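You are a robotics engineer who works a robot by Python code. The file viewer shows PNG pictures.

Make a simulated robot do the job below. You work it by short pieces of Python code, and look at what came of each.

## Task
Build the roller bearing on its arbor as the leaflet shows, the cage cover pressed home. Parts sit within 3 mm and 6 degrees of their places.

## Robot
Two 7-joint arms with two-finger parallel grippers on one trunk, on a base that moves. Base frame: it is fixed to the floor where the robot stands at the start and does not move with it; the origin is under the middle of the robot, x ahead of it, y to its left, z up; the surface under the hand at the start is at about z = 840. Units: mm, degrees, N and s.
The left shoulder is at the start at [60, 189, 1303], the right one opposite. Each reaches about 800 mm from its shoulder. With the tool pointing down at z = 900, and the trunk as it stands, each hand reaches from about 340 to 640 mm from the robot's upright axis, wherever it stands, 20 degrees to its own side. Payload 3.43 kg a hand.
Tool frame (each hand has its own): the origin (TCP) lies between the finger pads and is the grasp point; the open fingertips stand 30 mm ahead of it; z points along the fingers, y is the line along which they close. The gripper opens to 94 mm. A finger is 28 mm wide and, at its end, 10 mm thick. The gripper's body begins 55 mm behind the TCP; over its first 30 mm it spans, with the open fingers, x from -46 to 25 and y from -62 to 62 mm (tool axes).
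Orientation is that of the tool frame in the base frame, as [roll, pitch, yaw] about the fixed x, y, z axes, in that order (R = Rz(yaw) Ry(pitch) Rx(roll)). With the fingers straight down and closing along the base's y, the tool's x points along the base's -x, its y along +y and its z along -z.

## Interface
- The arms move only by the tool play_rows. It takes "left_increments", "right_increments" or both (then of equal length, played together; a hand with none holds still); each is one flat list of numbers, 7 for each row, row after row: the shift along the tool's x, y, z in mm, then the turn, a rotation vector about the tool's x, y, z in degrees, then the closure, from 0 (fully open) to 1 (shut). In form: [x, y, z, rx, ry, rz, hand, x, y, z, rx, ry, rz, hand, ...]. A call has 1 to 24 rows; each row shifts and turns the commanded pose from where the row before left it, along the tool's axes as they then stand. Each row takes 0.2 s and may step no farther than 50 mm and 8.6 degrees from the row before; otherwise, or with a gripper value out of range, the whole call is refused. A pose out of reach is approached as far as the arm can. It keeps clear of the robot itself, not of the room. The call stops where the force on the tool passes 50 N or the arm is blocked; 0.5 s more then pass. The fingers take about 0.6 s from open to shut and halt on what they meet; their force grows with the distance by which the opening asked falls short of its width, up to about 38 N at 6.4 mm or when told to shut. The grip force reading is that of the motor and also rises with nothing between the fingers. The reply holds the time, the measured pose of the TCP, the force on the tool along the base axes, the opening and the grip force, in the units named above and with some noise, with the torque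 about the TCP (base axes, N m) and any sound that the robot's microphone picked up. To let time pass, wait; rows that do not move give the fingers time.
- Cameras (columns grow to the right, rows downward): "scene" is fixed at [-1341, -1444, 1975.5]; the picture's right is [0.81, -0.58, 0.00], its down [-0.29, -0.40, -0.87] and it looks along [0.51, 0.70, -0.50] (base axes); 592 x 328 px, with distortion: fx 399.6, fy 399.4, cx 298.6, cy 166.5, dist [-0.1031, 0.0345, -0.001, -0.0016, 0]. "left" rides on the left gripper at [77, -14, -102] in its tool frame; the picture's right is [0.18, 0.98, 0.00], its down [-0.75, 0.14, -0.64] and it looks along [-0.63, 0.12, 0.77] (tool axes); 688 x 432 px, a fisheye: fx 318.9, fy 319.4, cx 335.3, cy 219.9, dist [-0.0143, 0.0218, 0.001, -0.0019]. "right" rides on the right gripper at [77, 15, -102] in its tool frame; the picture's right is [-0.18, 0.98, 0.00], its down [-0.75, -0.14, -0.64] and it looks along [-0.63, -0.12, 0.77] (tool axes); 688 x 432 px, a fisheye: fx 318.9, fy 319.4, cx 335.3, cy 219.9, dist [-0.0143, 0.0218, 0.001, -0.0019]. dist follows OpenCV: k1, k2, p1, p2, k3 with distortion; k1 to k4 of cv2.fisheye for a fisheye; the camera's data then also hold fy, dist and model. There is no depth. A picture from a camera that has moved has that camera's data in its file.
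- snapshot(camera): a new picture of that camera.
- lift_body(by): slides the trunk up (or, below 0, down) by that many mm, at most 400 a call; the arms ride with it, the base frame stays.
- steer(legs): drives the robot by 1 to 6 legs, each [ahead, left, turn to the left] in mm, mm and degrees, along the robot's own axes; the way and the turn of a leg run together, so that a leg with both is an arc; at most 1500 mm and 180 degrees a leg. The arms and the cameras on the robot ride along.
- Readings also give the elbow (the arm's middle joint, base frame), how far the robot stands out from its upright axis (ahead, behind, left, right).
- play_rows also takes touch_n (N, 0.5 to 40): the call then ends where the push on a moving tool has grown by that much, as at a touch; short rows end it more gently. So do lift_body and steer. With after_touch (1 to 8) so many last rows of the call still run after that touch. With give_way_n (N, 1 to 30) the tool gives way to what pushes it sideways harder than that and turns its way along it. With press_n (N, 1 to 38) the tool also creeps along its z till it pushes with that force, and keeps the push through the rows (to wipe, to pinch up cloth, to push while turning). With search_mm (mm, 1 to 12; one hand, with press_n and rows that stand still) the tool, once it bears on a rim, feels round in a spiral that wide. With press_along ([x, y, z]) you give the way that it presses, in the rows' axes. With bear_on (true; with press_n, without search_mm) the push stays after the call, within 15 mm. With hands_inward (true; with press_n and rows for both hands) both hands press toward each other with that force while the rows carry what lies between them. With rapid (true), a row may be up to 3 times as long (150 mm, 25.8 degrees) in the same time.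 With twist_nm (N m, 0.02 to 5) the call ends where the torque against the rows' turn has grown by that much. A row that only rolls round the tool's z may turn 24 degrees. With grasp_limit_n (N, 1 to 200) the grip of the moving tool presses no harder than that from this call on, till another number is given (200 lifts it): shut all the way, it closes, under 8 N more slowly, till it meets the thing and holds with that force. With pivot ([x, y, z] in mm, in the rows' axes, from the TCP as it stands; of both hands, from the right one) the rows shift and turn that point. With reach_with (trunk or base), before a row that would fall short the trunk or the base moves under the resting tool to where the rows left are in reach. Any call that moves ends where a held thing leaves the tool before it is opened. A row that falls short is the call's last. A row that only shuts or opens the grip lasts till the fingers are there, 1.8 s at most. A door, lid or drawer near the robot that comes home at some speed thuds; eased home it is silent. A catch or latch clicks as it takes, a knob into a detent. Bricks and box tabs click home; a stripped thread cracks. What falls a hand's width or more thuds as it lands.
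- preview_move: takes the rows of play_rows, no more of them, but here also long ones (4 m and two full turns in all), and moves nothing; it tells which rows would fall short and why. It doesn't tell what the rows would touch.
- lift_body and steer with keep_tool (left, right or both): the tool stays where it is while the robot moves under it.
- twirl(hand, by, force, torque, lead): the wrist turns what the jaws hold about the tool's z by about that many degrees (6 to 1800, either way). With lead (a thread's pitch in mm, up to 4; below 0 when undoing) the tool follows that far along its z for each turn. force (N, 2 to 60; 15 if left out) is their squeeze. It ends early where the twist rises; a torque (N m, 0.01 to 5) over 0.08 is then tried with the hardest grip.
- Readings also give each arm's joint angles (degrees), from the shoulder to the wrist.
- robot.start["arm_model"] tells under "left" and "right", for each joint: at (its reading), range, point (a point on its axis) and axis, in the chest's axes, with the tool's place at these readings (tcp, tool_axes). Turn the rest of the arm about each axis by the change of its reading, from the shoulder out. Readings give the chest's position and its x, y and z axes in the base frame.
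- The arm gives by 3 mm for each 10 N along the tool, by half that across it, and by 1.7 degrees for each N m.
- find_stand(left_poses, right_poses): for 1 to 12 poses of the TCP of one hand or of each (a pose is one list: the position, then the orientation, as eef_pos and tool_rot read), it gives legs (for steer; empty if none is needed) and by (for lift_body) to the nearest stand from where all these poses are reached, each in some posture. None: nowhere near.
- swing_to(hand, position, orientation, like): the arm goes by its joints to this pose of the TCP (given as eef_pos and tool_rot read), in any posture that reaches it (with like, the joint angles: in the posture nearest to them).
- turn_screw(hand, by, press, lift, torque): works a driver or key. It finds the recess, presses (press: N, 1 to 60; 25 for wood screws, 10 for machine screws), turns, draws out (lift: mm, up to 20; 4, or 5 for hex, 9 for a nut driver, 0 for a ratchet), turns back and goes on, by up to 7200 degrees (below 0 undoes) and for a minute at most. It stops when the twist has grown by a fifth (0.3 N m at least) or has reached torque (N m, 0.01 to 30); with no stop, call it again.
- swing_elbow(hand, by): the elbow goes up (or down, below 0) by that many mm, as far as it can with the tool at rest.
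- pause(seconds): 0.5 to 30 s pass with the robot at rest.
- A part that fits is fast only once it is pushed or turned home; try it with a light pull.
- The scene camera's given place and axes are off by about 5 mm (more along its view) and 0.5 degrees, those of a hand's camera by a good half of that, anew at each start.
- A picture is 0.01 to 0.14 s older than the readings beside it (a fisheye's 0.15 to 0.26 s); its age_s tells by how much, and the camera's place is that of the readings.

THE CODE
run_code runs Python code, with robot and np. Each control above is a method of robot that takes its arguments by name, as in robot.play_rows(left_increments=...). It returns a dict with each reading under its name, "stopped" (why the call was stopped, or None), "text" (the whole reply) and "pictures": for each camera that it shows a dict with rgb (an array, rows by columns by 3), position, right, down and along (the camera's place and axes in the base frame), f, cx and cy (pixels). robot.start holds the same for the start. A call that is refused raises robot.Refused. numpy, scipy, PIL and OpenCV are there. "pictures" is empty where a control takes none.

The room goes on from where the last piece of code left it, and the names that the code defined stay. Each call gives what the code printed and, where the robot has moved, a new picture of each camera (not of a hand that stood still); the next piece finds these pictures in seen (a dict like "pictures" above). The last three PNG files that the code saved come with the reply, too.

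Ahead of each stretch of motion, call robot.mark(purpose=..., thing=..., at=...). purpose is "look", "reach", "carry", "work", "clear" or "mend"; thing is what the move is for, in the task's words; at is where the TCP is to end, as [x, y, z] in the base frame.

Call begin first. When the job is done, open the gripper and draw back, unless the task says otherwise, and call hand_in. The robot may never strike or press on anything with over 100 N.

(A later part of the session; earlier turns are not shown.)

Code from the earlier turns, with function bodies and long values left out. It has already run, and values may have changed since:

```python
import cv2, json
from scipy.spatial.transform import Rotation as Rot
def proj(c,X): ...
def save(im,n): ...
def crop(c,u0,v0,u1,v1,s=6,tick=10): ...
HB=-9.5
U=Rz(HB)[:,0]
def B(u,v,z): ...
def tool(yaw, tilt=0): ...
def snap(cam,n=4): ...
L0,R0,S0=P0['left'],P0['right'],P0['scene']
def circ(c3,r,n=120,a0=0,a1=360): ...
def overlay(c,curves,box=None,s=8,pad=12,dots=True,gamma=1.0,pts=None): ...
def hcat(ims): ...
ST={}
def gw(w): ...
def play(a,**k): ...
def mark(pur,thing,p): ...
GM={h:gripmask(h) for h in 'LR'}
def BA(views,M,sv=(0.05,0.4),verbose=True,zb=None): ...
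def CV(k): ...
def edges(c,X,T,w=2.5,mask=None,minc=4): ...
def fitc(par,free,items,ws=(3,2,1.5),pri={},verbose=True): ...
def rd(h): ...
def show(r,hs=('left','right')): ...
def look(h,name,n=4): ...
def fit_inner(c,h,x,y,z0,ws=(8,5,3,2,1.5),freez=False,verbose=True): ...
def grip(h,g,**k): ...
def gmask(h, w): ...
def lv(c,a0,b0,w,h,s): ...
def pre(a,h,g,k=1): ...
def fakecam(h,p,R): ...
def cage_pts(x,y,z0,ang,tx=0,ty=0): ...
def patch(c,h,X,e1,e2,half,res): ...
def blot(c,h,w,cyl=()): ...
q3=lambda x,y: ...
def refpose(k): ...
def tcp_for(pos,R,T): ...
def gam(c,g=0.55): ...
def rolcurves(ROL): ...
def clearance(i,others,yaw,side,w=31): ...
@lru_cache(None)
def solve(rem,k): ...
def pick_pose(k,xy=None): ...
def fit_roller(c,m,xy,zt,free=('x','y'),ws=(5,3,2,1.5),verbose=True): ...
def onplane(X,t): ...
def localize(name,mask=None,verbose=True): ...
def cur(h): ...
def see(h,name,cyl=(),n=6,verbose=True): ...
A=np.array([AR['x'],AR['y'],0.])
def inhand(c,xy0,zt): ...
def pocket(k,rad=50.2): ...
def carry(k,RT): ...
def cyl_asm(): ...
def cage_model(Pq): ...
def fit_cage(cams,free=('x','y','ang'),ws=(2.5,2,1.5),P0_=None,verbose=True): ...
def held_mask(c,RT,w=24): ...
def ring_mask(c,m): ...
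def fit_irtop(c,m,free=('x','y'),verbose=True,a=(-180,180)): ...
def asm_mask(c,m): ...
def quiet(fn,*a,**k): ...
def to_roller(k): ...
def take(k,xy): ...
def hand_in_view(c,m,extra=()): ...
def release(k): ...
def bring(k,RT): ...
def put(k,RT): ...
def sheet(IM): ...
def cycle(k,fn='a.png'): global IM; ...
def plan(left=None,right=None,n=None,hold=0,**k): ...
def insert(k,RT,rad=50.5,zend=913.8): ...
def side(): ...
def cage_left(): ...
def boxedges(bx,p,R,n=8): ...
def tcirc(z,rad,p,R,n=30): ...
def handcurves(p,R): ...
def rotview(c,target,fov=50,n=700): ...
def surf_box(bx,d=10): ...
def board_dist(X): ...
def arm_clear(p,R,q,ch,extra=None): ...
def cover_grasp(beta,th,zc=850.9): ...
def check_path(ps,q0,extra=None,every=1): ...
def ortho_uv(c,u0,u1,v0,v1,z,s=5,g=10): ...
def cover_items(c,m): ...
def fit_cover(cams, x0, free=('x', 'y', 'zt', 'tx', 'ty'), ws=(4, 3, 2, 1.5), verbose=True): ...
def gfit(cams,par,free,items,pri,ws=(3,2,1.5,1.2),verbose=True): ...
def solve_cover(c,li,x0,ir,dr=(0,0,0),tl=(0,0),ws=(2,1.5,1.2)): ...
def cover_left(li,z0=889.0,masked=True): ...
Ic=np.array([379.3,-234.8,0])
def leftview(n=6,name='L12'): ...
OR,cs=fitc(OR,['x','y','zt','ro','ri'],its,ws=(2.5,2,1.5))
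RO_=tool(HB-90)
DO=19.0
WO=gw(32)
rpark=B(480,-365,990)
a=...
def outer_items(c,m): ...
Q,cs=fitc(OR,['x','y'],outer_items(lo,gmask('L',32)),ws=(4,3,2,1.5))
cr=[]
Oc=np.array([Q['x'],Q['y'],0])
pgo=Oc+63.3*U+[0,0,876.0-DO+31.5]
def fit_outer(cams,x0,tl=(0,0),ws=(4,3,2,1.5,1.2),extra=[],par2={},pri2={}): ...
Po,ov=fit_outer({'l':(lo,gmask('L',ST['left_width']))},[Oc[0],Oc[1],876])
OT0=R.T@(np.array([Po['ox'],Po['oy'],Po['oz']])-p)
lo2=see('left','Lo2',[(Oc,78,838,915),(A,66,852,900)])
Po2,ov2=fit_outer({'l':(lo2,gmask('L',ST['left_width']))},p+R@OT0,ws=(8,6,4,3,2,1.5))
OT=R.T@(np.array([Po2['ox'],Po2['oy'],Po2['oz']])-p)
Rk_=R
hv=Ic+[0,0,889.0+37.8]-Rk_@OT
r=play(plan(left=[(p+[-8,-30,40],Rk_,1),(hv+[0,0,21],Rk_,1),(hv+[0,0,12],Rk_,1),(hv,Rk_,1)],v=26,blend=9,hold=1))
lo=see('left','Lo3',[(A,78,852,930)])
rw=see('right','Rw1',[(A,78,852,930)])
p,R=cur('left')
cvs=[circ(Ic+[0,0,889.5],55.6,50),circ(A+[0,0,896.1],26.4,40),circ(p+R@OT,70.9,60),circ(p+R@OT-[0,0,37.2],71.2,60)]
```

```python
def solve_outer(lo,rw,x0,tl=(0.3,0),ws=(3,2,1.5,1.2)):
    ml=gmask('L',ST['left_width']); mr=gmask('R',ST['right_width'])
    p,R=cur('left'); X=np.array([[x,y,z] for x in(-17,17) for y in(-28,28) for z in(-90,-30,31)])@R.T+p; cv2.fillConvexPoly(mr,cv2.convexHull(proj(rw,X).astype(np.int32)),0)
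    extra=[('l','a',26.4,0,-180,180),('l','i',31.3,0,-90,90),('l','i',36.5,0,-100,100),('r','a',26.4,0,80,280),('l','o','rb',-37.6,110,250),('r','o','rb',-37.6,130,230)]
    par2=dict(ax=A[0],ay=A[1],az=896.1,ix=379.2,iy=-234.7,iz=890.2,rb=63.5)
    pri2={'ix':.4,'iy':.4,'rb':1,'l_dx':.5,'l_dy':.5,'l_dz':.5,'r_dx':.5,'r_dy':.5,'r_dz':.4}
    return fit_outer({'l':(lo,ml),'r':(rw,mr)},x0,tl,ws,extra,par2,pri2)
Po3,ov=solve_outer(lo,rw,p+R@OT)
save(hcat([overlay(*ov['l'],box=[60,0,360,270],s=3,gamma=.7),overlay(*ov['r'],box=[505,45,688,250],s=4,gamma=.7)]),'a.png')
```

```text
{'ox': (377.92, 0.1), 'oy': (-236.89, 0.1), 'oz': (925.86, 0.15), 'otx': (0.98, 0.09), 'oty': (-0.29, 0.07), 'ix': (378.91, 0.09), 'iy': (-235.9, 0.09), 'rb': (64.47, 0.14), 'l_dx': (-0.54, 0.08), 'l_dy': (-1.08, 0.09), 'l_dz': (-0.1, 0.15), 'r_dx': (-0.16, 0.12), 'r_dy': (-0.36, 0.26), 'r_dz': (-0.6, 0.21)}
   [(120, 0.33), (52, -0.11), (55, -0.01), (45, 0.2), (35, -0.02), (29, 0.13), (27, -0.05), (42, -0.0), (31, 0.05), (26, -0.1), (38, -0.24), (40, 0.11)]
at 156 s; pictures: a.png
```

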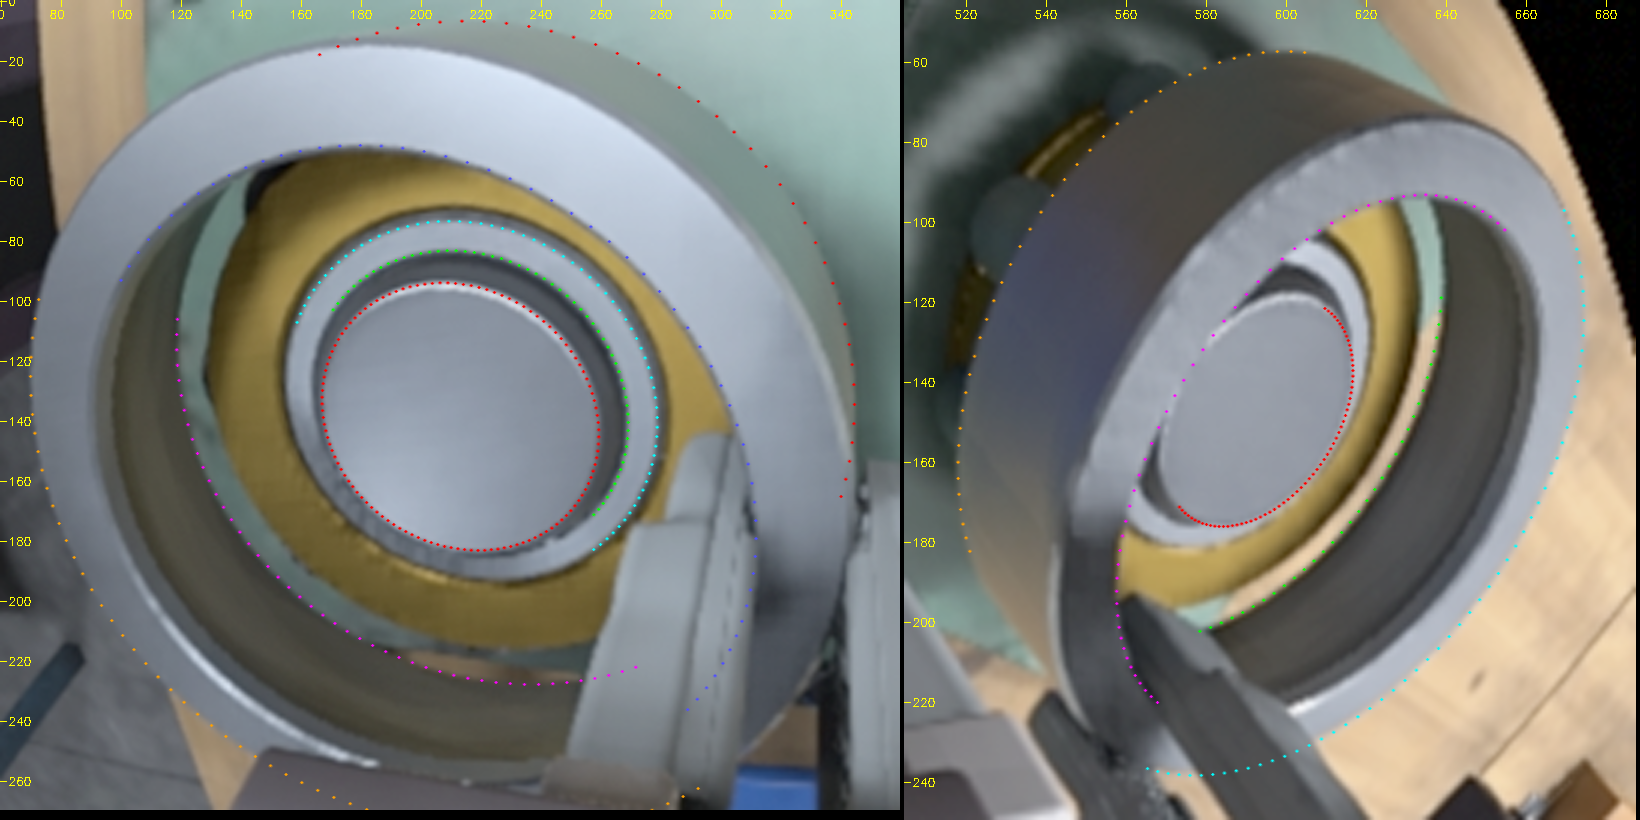

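```python
p,R=cur('left')
top=p+R@OT; bot=top+[0.64,-0.19,-37.6]
dR=Rot.from_rotvec(np.radians([0.25,0.85,0])).as_matrix()
Rn=dR@R; pn=bot+dR@(p-bot)+[0.35,1.1,0]
t=np.r_[pn[:2],919.0]; print(pn-p)
mark("carry","outer ring",t+[0,0,2])
r=play(plan(left=[(pn+[0,0,-1.5],Rn,1),(t,Rn,1)],v=2.6,w=0.7,blend=0.7),touch_n=8)
lo=see('left','Lo4',[(A,78,852,930)]); rw=see('right','Rw2',[(A,78,852,930)]); p,R=cur('left'); print(p)
Po4,ov=solve_outer(lo,rw,p+R@OT+[-0.3,0,-0.8],tl=(0.1,0),ws=(4,3,2,1.5,1.2))
save(hcat([overlay(*ov['l'],box=[60,0,360,270],s=3,gamma=.7),overlay(*ov['r'],box=[505,45,688,250],s=4,gamma=.7)]),'a.png')
```

```text
[ 1.06  0.89 -0.97]
left xyz [ 441.24 -244.01  921.07] uv [ 475.46 -167.83] rpy [-179.14   -0.24   80.28] rd-cam [ 0.76 -1.79  0.83] 
   F [1.0, -1.6, -7.9] T [-0.21, -0.75, 0.03] w 16.5 g 37.7 q [-24.8, 35.7, 25.8, 99.7, 0.6, 19.5, -66.1]
  > stops so far: 1, the hardest at 52 N
t 158.3 chest z 1197.2
loc Lo4 30 [-0.   -0.01 -0.01  0.84 -1.45 -0.53] sd [0.31 0.3  0.31] med 0.48
loc Rw2 69 [-0.01  0.04 -0.06 -0.42 -0.34  1.13] sd [0.39 0.37 0.3 ] med 0.19
[ 442.08 -245.46  920.54]
{'ox': (379.36, 0.12), 'oy': (-235.1, 0.13), 'oz': (908.84, 0.16), 'otx': (0.45, 0.11), 'oty': (-0.0, 0.09), 'ix': (379.53, 0.1), 'iy': (-235.43, 0.11), 'rb': (62.15, 0.24), 'l_dx': (-0.09, 0.11), 'l_dy': (-0.69, 0.12), 'l_dz': (-0.52, 0.15), 'r_dx': (0.28, 0.13), 'r_dy': (-0.01, 0.27), 'r_dz': (-0.88, 0.21)}
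   [(76, 0.2), (49, -0.11), (48, 0.01), (50, 0.43), (10, -0.3), (15, 0.03), (26, -0.01), (40, 0.03), (30, 0.08), (39, 0.01), (41, -0.18), (38, 0.16)]
at 158 s; pictures: scene, left, a.png
```

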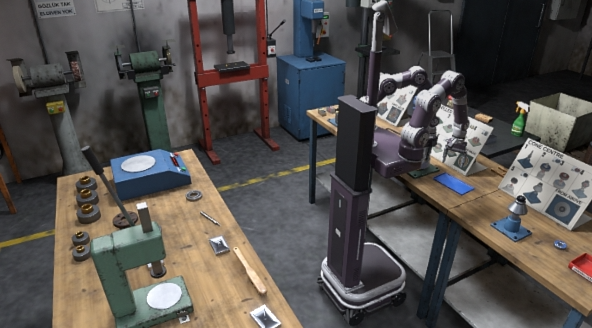

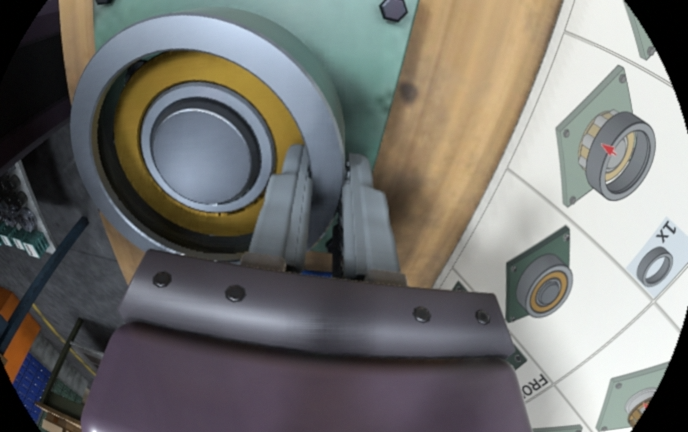

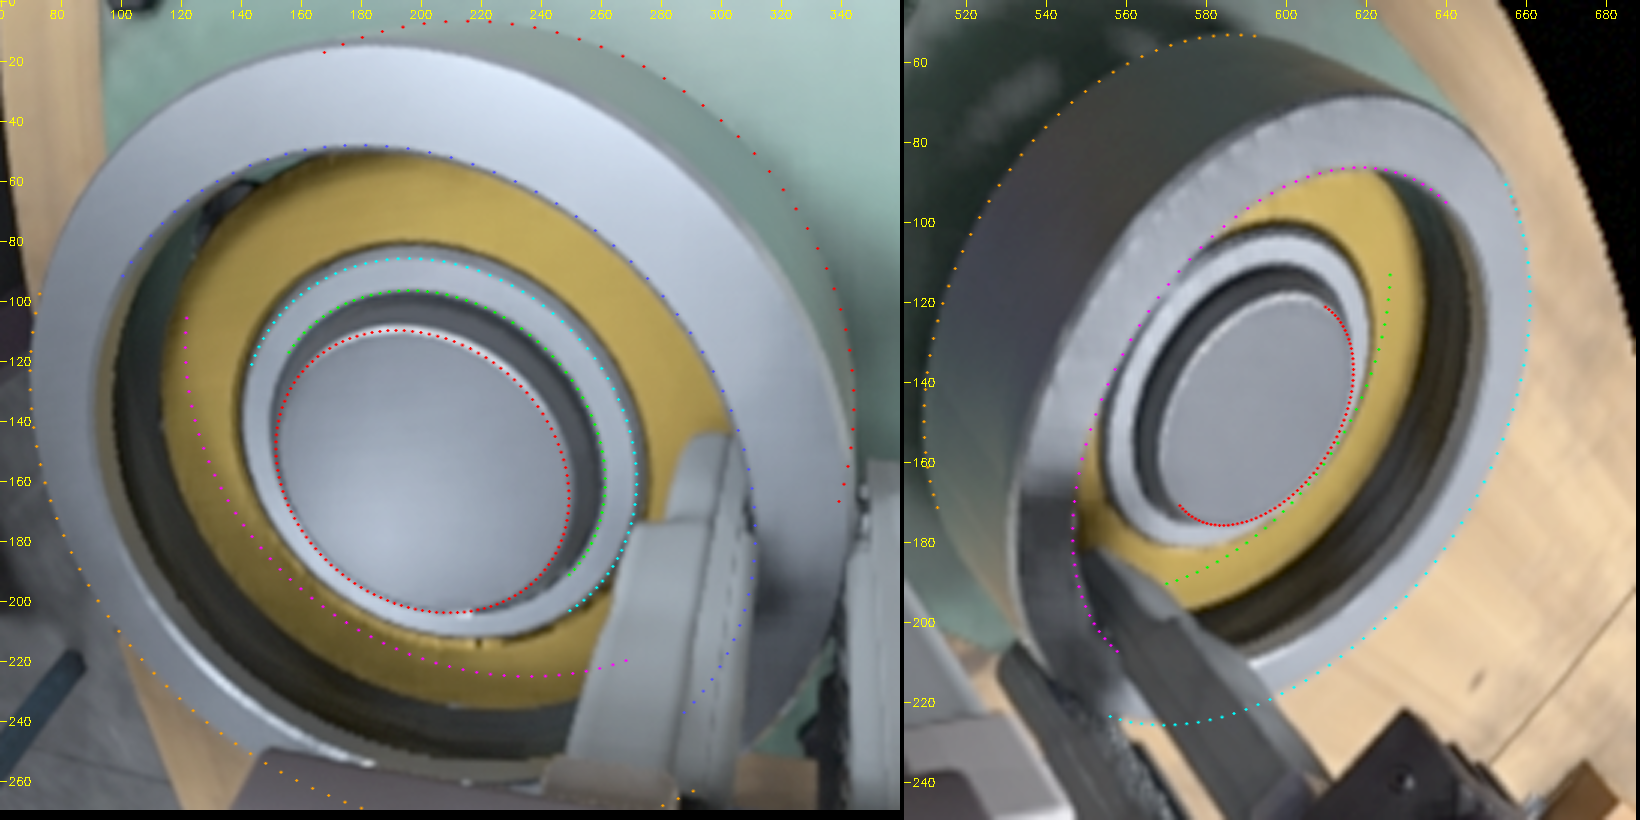

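```python
p,R=cur('left'); mark("clear","outer ring",p+[0,0,60])
r=play({'left_increments':[0,0,0,0,0,0,gw(27)]*3})
lo=see('left','Lo5',[(A,78,852,910)]); rw=see('right','Rw3',[(A,78,852,910)])
Po5,ov=solve_outer(lo,rw,[379.3,-235,890],tl=(0,0),ws=(4,3,2,1.5,1.2))
save(hcat([overlay(*ov['l'],box=[60,0,360,270],s=3,gamma=.7),overlay(*ov['r'],box=[490,35,688,240],s=4,gamma=.7)]),'a.png')
```

```text
left xyz [ 442.86 -246.25  920.73] uv [ 477.43 -169.78] rpy [-178.87   -0.23   80.22] rd-cam [ 0.84 -0.15  0.57] 
   F [0.0, -0.4, -0.5] T [0.0, -0.02, -0.01] w 26.4 g 0.1 q [-24.7, 36.0, 25.5, 99.2, 0.3, 20.2, -66.0]
  > stops so far: 1, the hardest at 52 N
t 160.4 chest z 1197.0
loc Lo5 26 [ 0.05 -0.02 -0.02 -0.52  1.07  0.17] sd [0.33 0.3  0.34] med 0.49
loc Rw3 69 [-0.01  0.04 -0.07 -0.56 -0.3   1.17] sd [0.39 0.37 0.3 ] med 0.2
{'ox': (379.85, 0.12), 'oy': (-235.74, 0.11), 'oz': (889.83, 0.15), 'otx': (0.17, 0.11), 'oty': (-0.03, 0.09), 'ix': (379.6, 0.11), 'iy': (-235.26, 0.11), 'rb': (65.64, 0.23), 'l_dx': (-0.3, 0.12), 'l_dy': (-0.76, 0.11), 'l_dz': (-0.75, 0.14), 'r_dx': (0.27, 0.13), 'r_dy': (-0.28, 0.28), 'r_dz': (-0.67, 0.22)}
   [(72, 0.03), (44, -0.01), (47, -0.05), (52, 0.53), (17, 0.15), (5, 0.2), (40, 0.01), (55, -0.0), (33, 0.15), (40, -0.04), (53, -0.01), (13, 0.29)]
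at 160 s; pictures: scene, left, a.png
```

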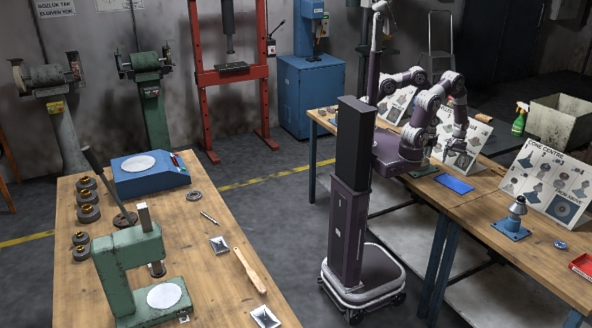

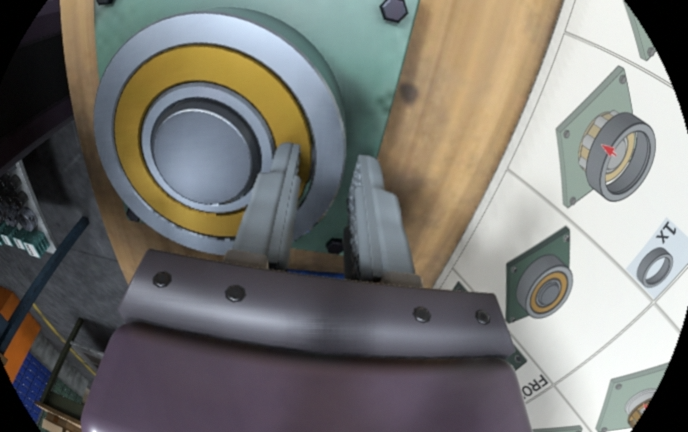

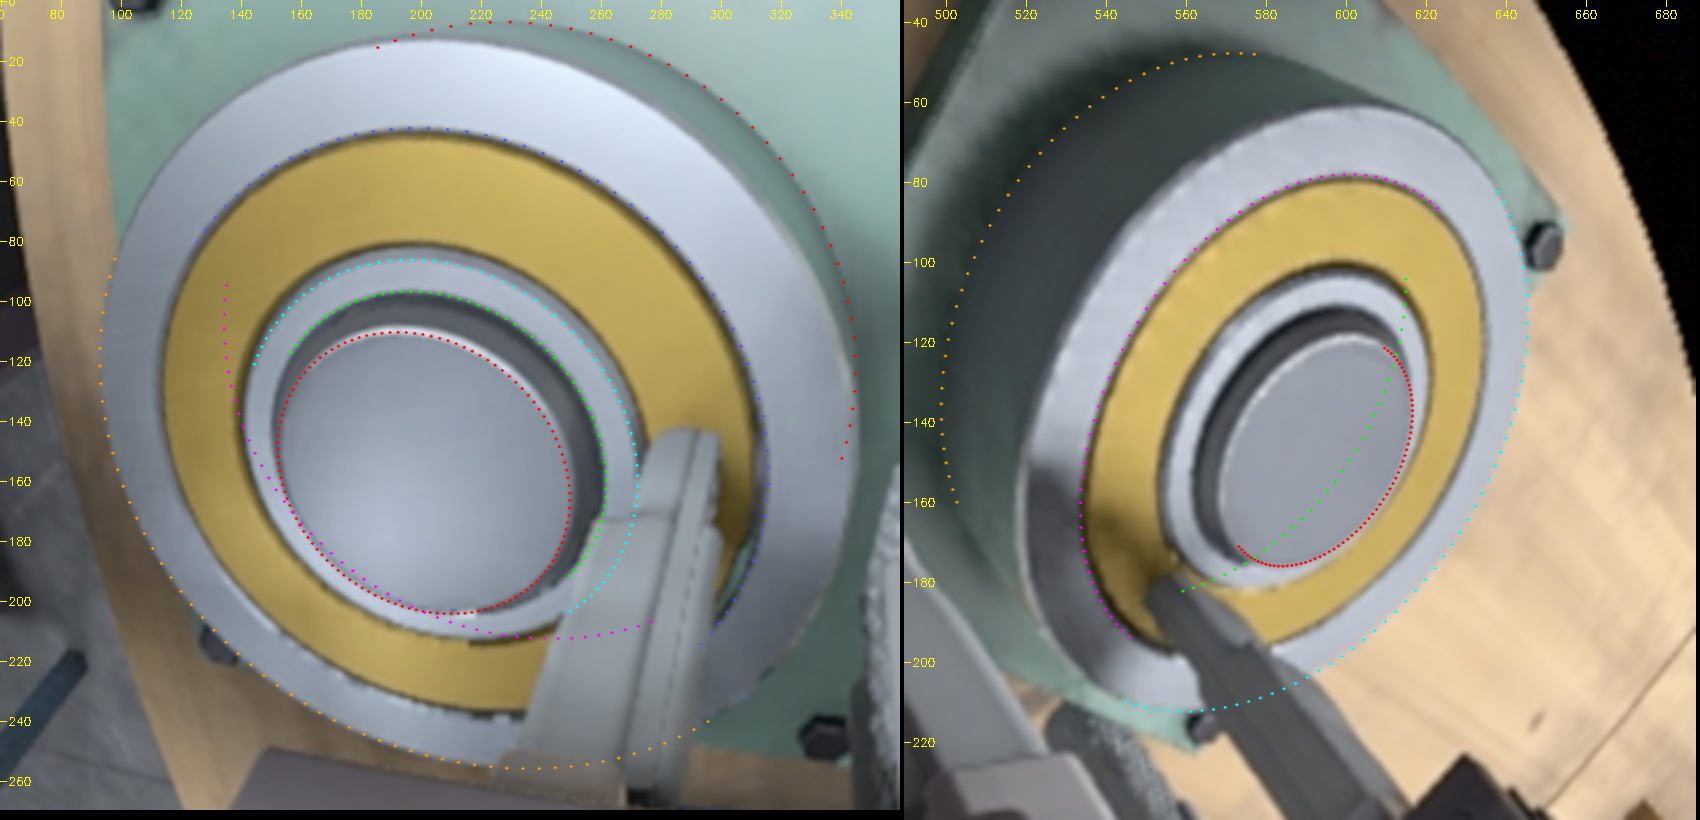

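```python
p,R=cur('left'); fin=B(455,-70,1010)
mark("clear","outer ring",fin)
r=play(plan(left=[(p+[0,0,25],R,gw(30)),(fin,tool(HB-90),0)],blend=12,hold=2))
lo=see('left','Lf',[(A,78,852,900)]); rw=see('right','Rf',[(A,78,852,900)]); Sf=snap('scene',6)
par=dict(ax=A[0],ay=A[1],az=896.1,ix=379.4,iy=-235.1,iz=890.2,ox=379.6,oy=-235.4,oz=889.9,otx=0,oty=0,cx=379.3,cy=-235.1,cz=889.4)
its=[]
for k in 'lr': its+=[(k,'a',26.4,0,95,265),(k,'i',31.3,0,-80,80),(k,'c',38.85,0,-70,70),(k,'o',70.9,0,95,265),(k,'o',57.35,0,-80,80),(k,'o',71.2,-37.2,-60,60)]
Pf,ov=gfit({'l':(lo,GM['L']),'r':(rw,gmask('R',87))},par,['ix','iy','iz','cx','cy','cz','ox','oy','oz','otx','oty','l_dx','l_dy','r_dx','r_dy'],its,{'l_dx':.6,'l_dy':.6,'r_dx':.6,'r_dy':.6},ws=(2,1.5,1.2)); print(A)
save(hcat([crop(gam(lo,.85),120,60,400,290,3,20),crop(gam(rw,.85),490,35,688,240,4,20)]),'a.png')
save(hcat([crop(S0,370,90,560,215,4,20),crop(Sf,370,90,560,215,4,20)]),'b.png')
```

```text
left xyz [ 435.65 -142.57 1008.79] uv [453.21 -68.71] rpy [-179.99    0.22   80.62] rd-cam [ 0.35 -0.93  0.71] 
   F [-0.1, -0.3, -0.3] T [-0.02, 0.01, 0.01] w 93.9 g 0.0 q [-9.8, 15.7, 24.8, 115.6, 0.4, 23.7, -80.6]
  > stops so far: 1, the hardest at 52 N
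t 162.0 chest z 1197.0
loc Lf 75 [-0.16 -0.09  0.04 -0.04 -0.91 -0.37] sd [0.32 0.26 0.19] med 0.23
loc Rf 69 [-0.01  0.03 -0.08 -0.71 -0.03  1.25] sd [0.39 0.37 0.29] med 0.21
{'ix': (379.76, 0.17), 'iy': (-234.86, 0.19), 'iz': (890.82, 0.19), 'cx': (379.17, 0.2), 'cy': (-235.86, 0.2), 'cz': (889.35, 0.21), 'ox': (379.69, 0.17), 'oy': (-235.36, 0.18), 'oz': (889.89, 0.17), 'otx': (-0.13, 0.14), 'oty': (0.01, 0.09), 'l_dx': (0.26, 0.15), 'l_dy': (0.18, 0.18), 'r_dx': (0.05, 0.16), 'r_dy': (-0.36, 0.25)}
   [(45, 0.19), (54, -0.02), (38, -0.01), (35, 0.27), (40, 0.04), (35, 0.2), (41, 0.59), (54, -0.01), (43, 0.05), (54, 0.07), (54, 0.08), (13, 0.69)]
[ 379.83 -234.92    0.  ]
at 162 s; pictures: scene, left, a.png, b.png
```

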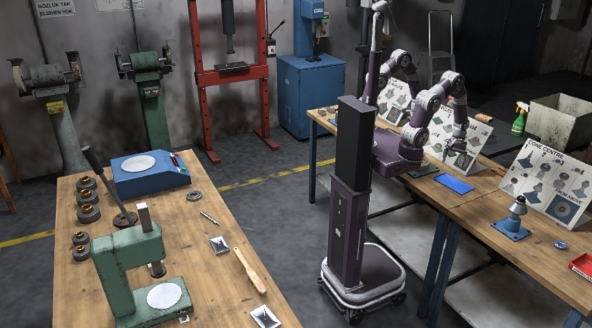

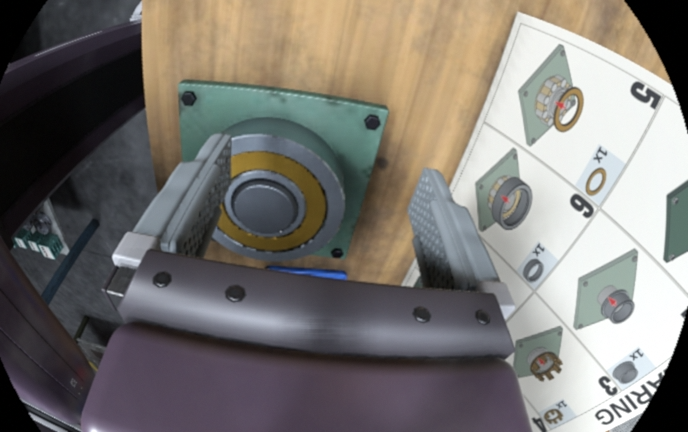

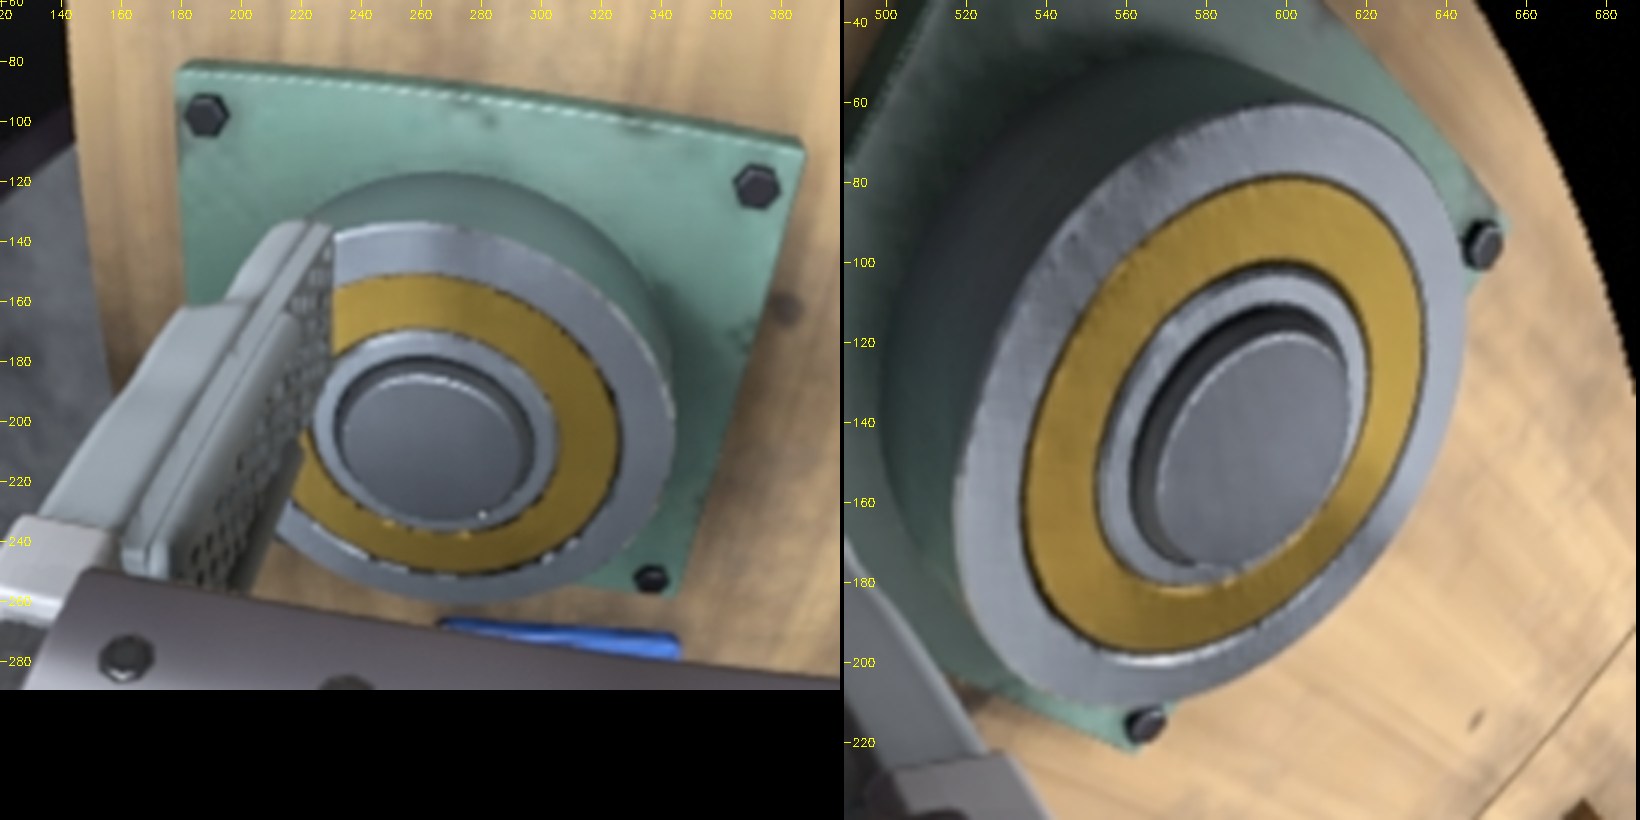

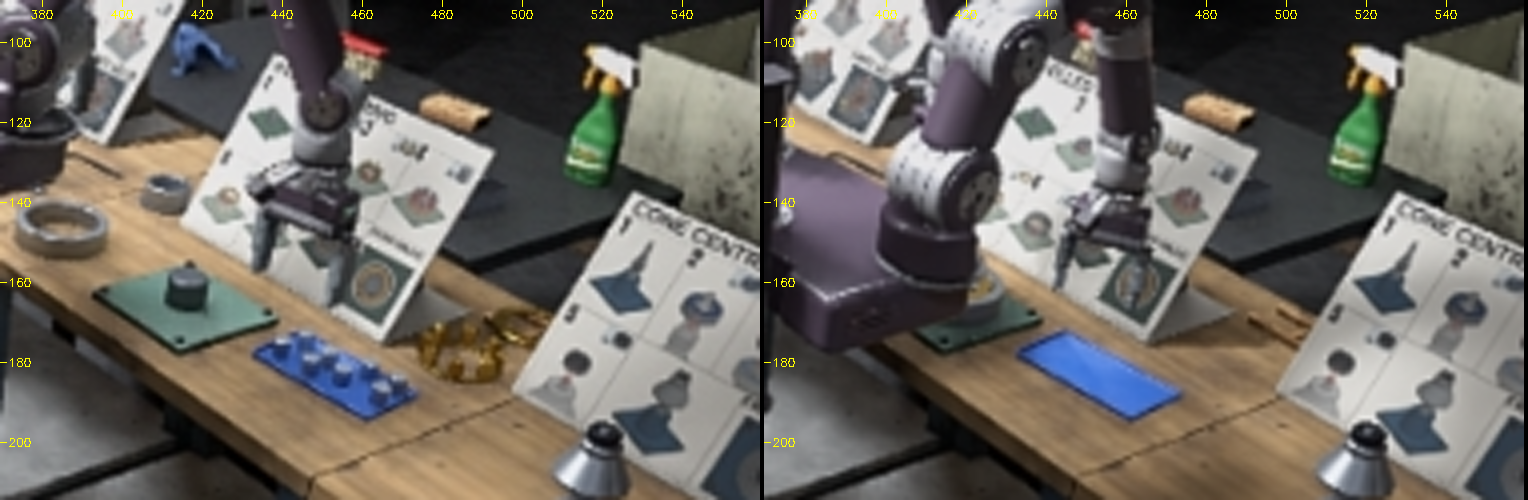

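Request:
hand_in()

```text
Handed in.
```

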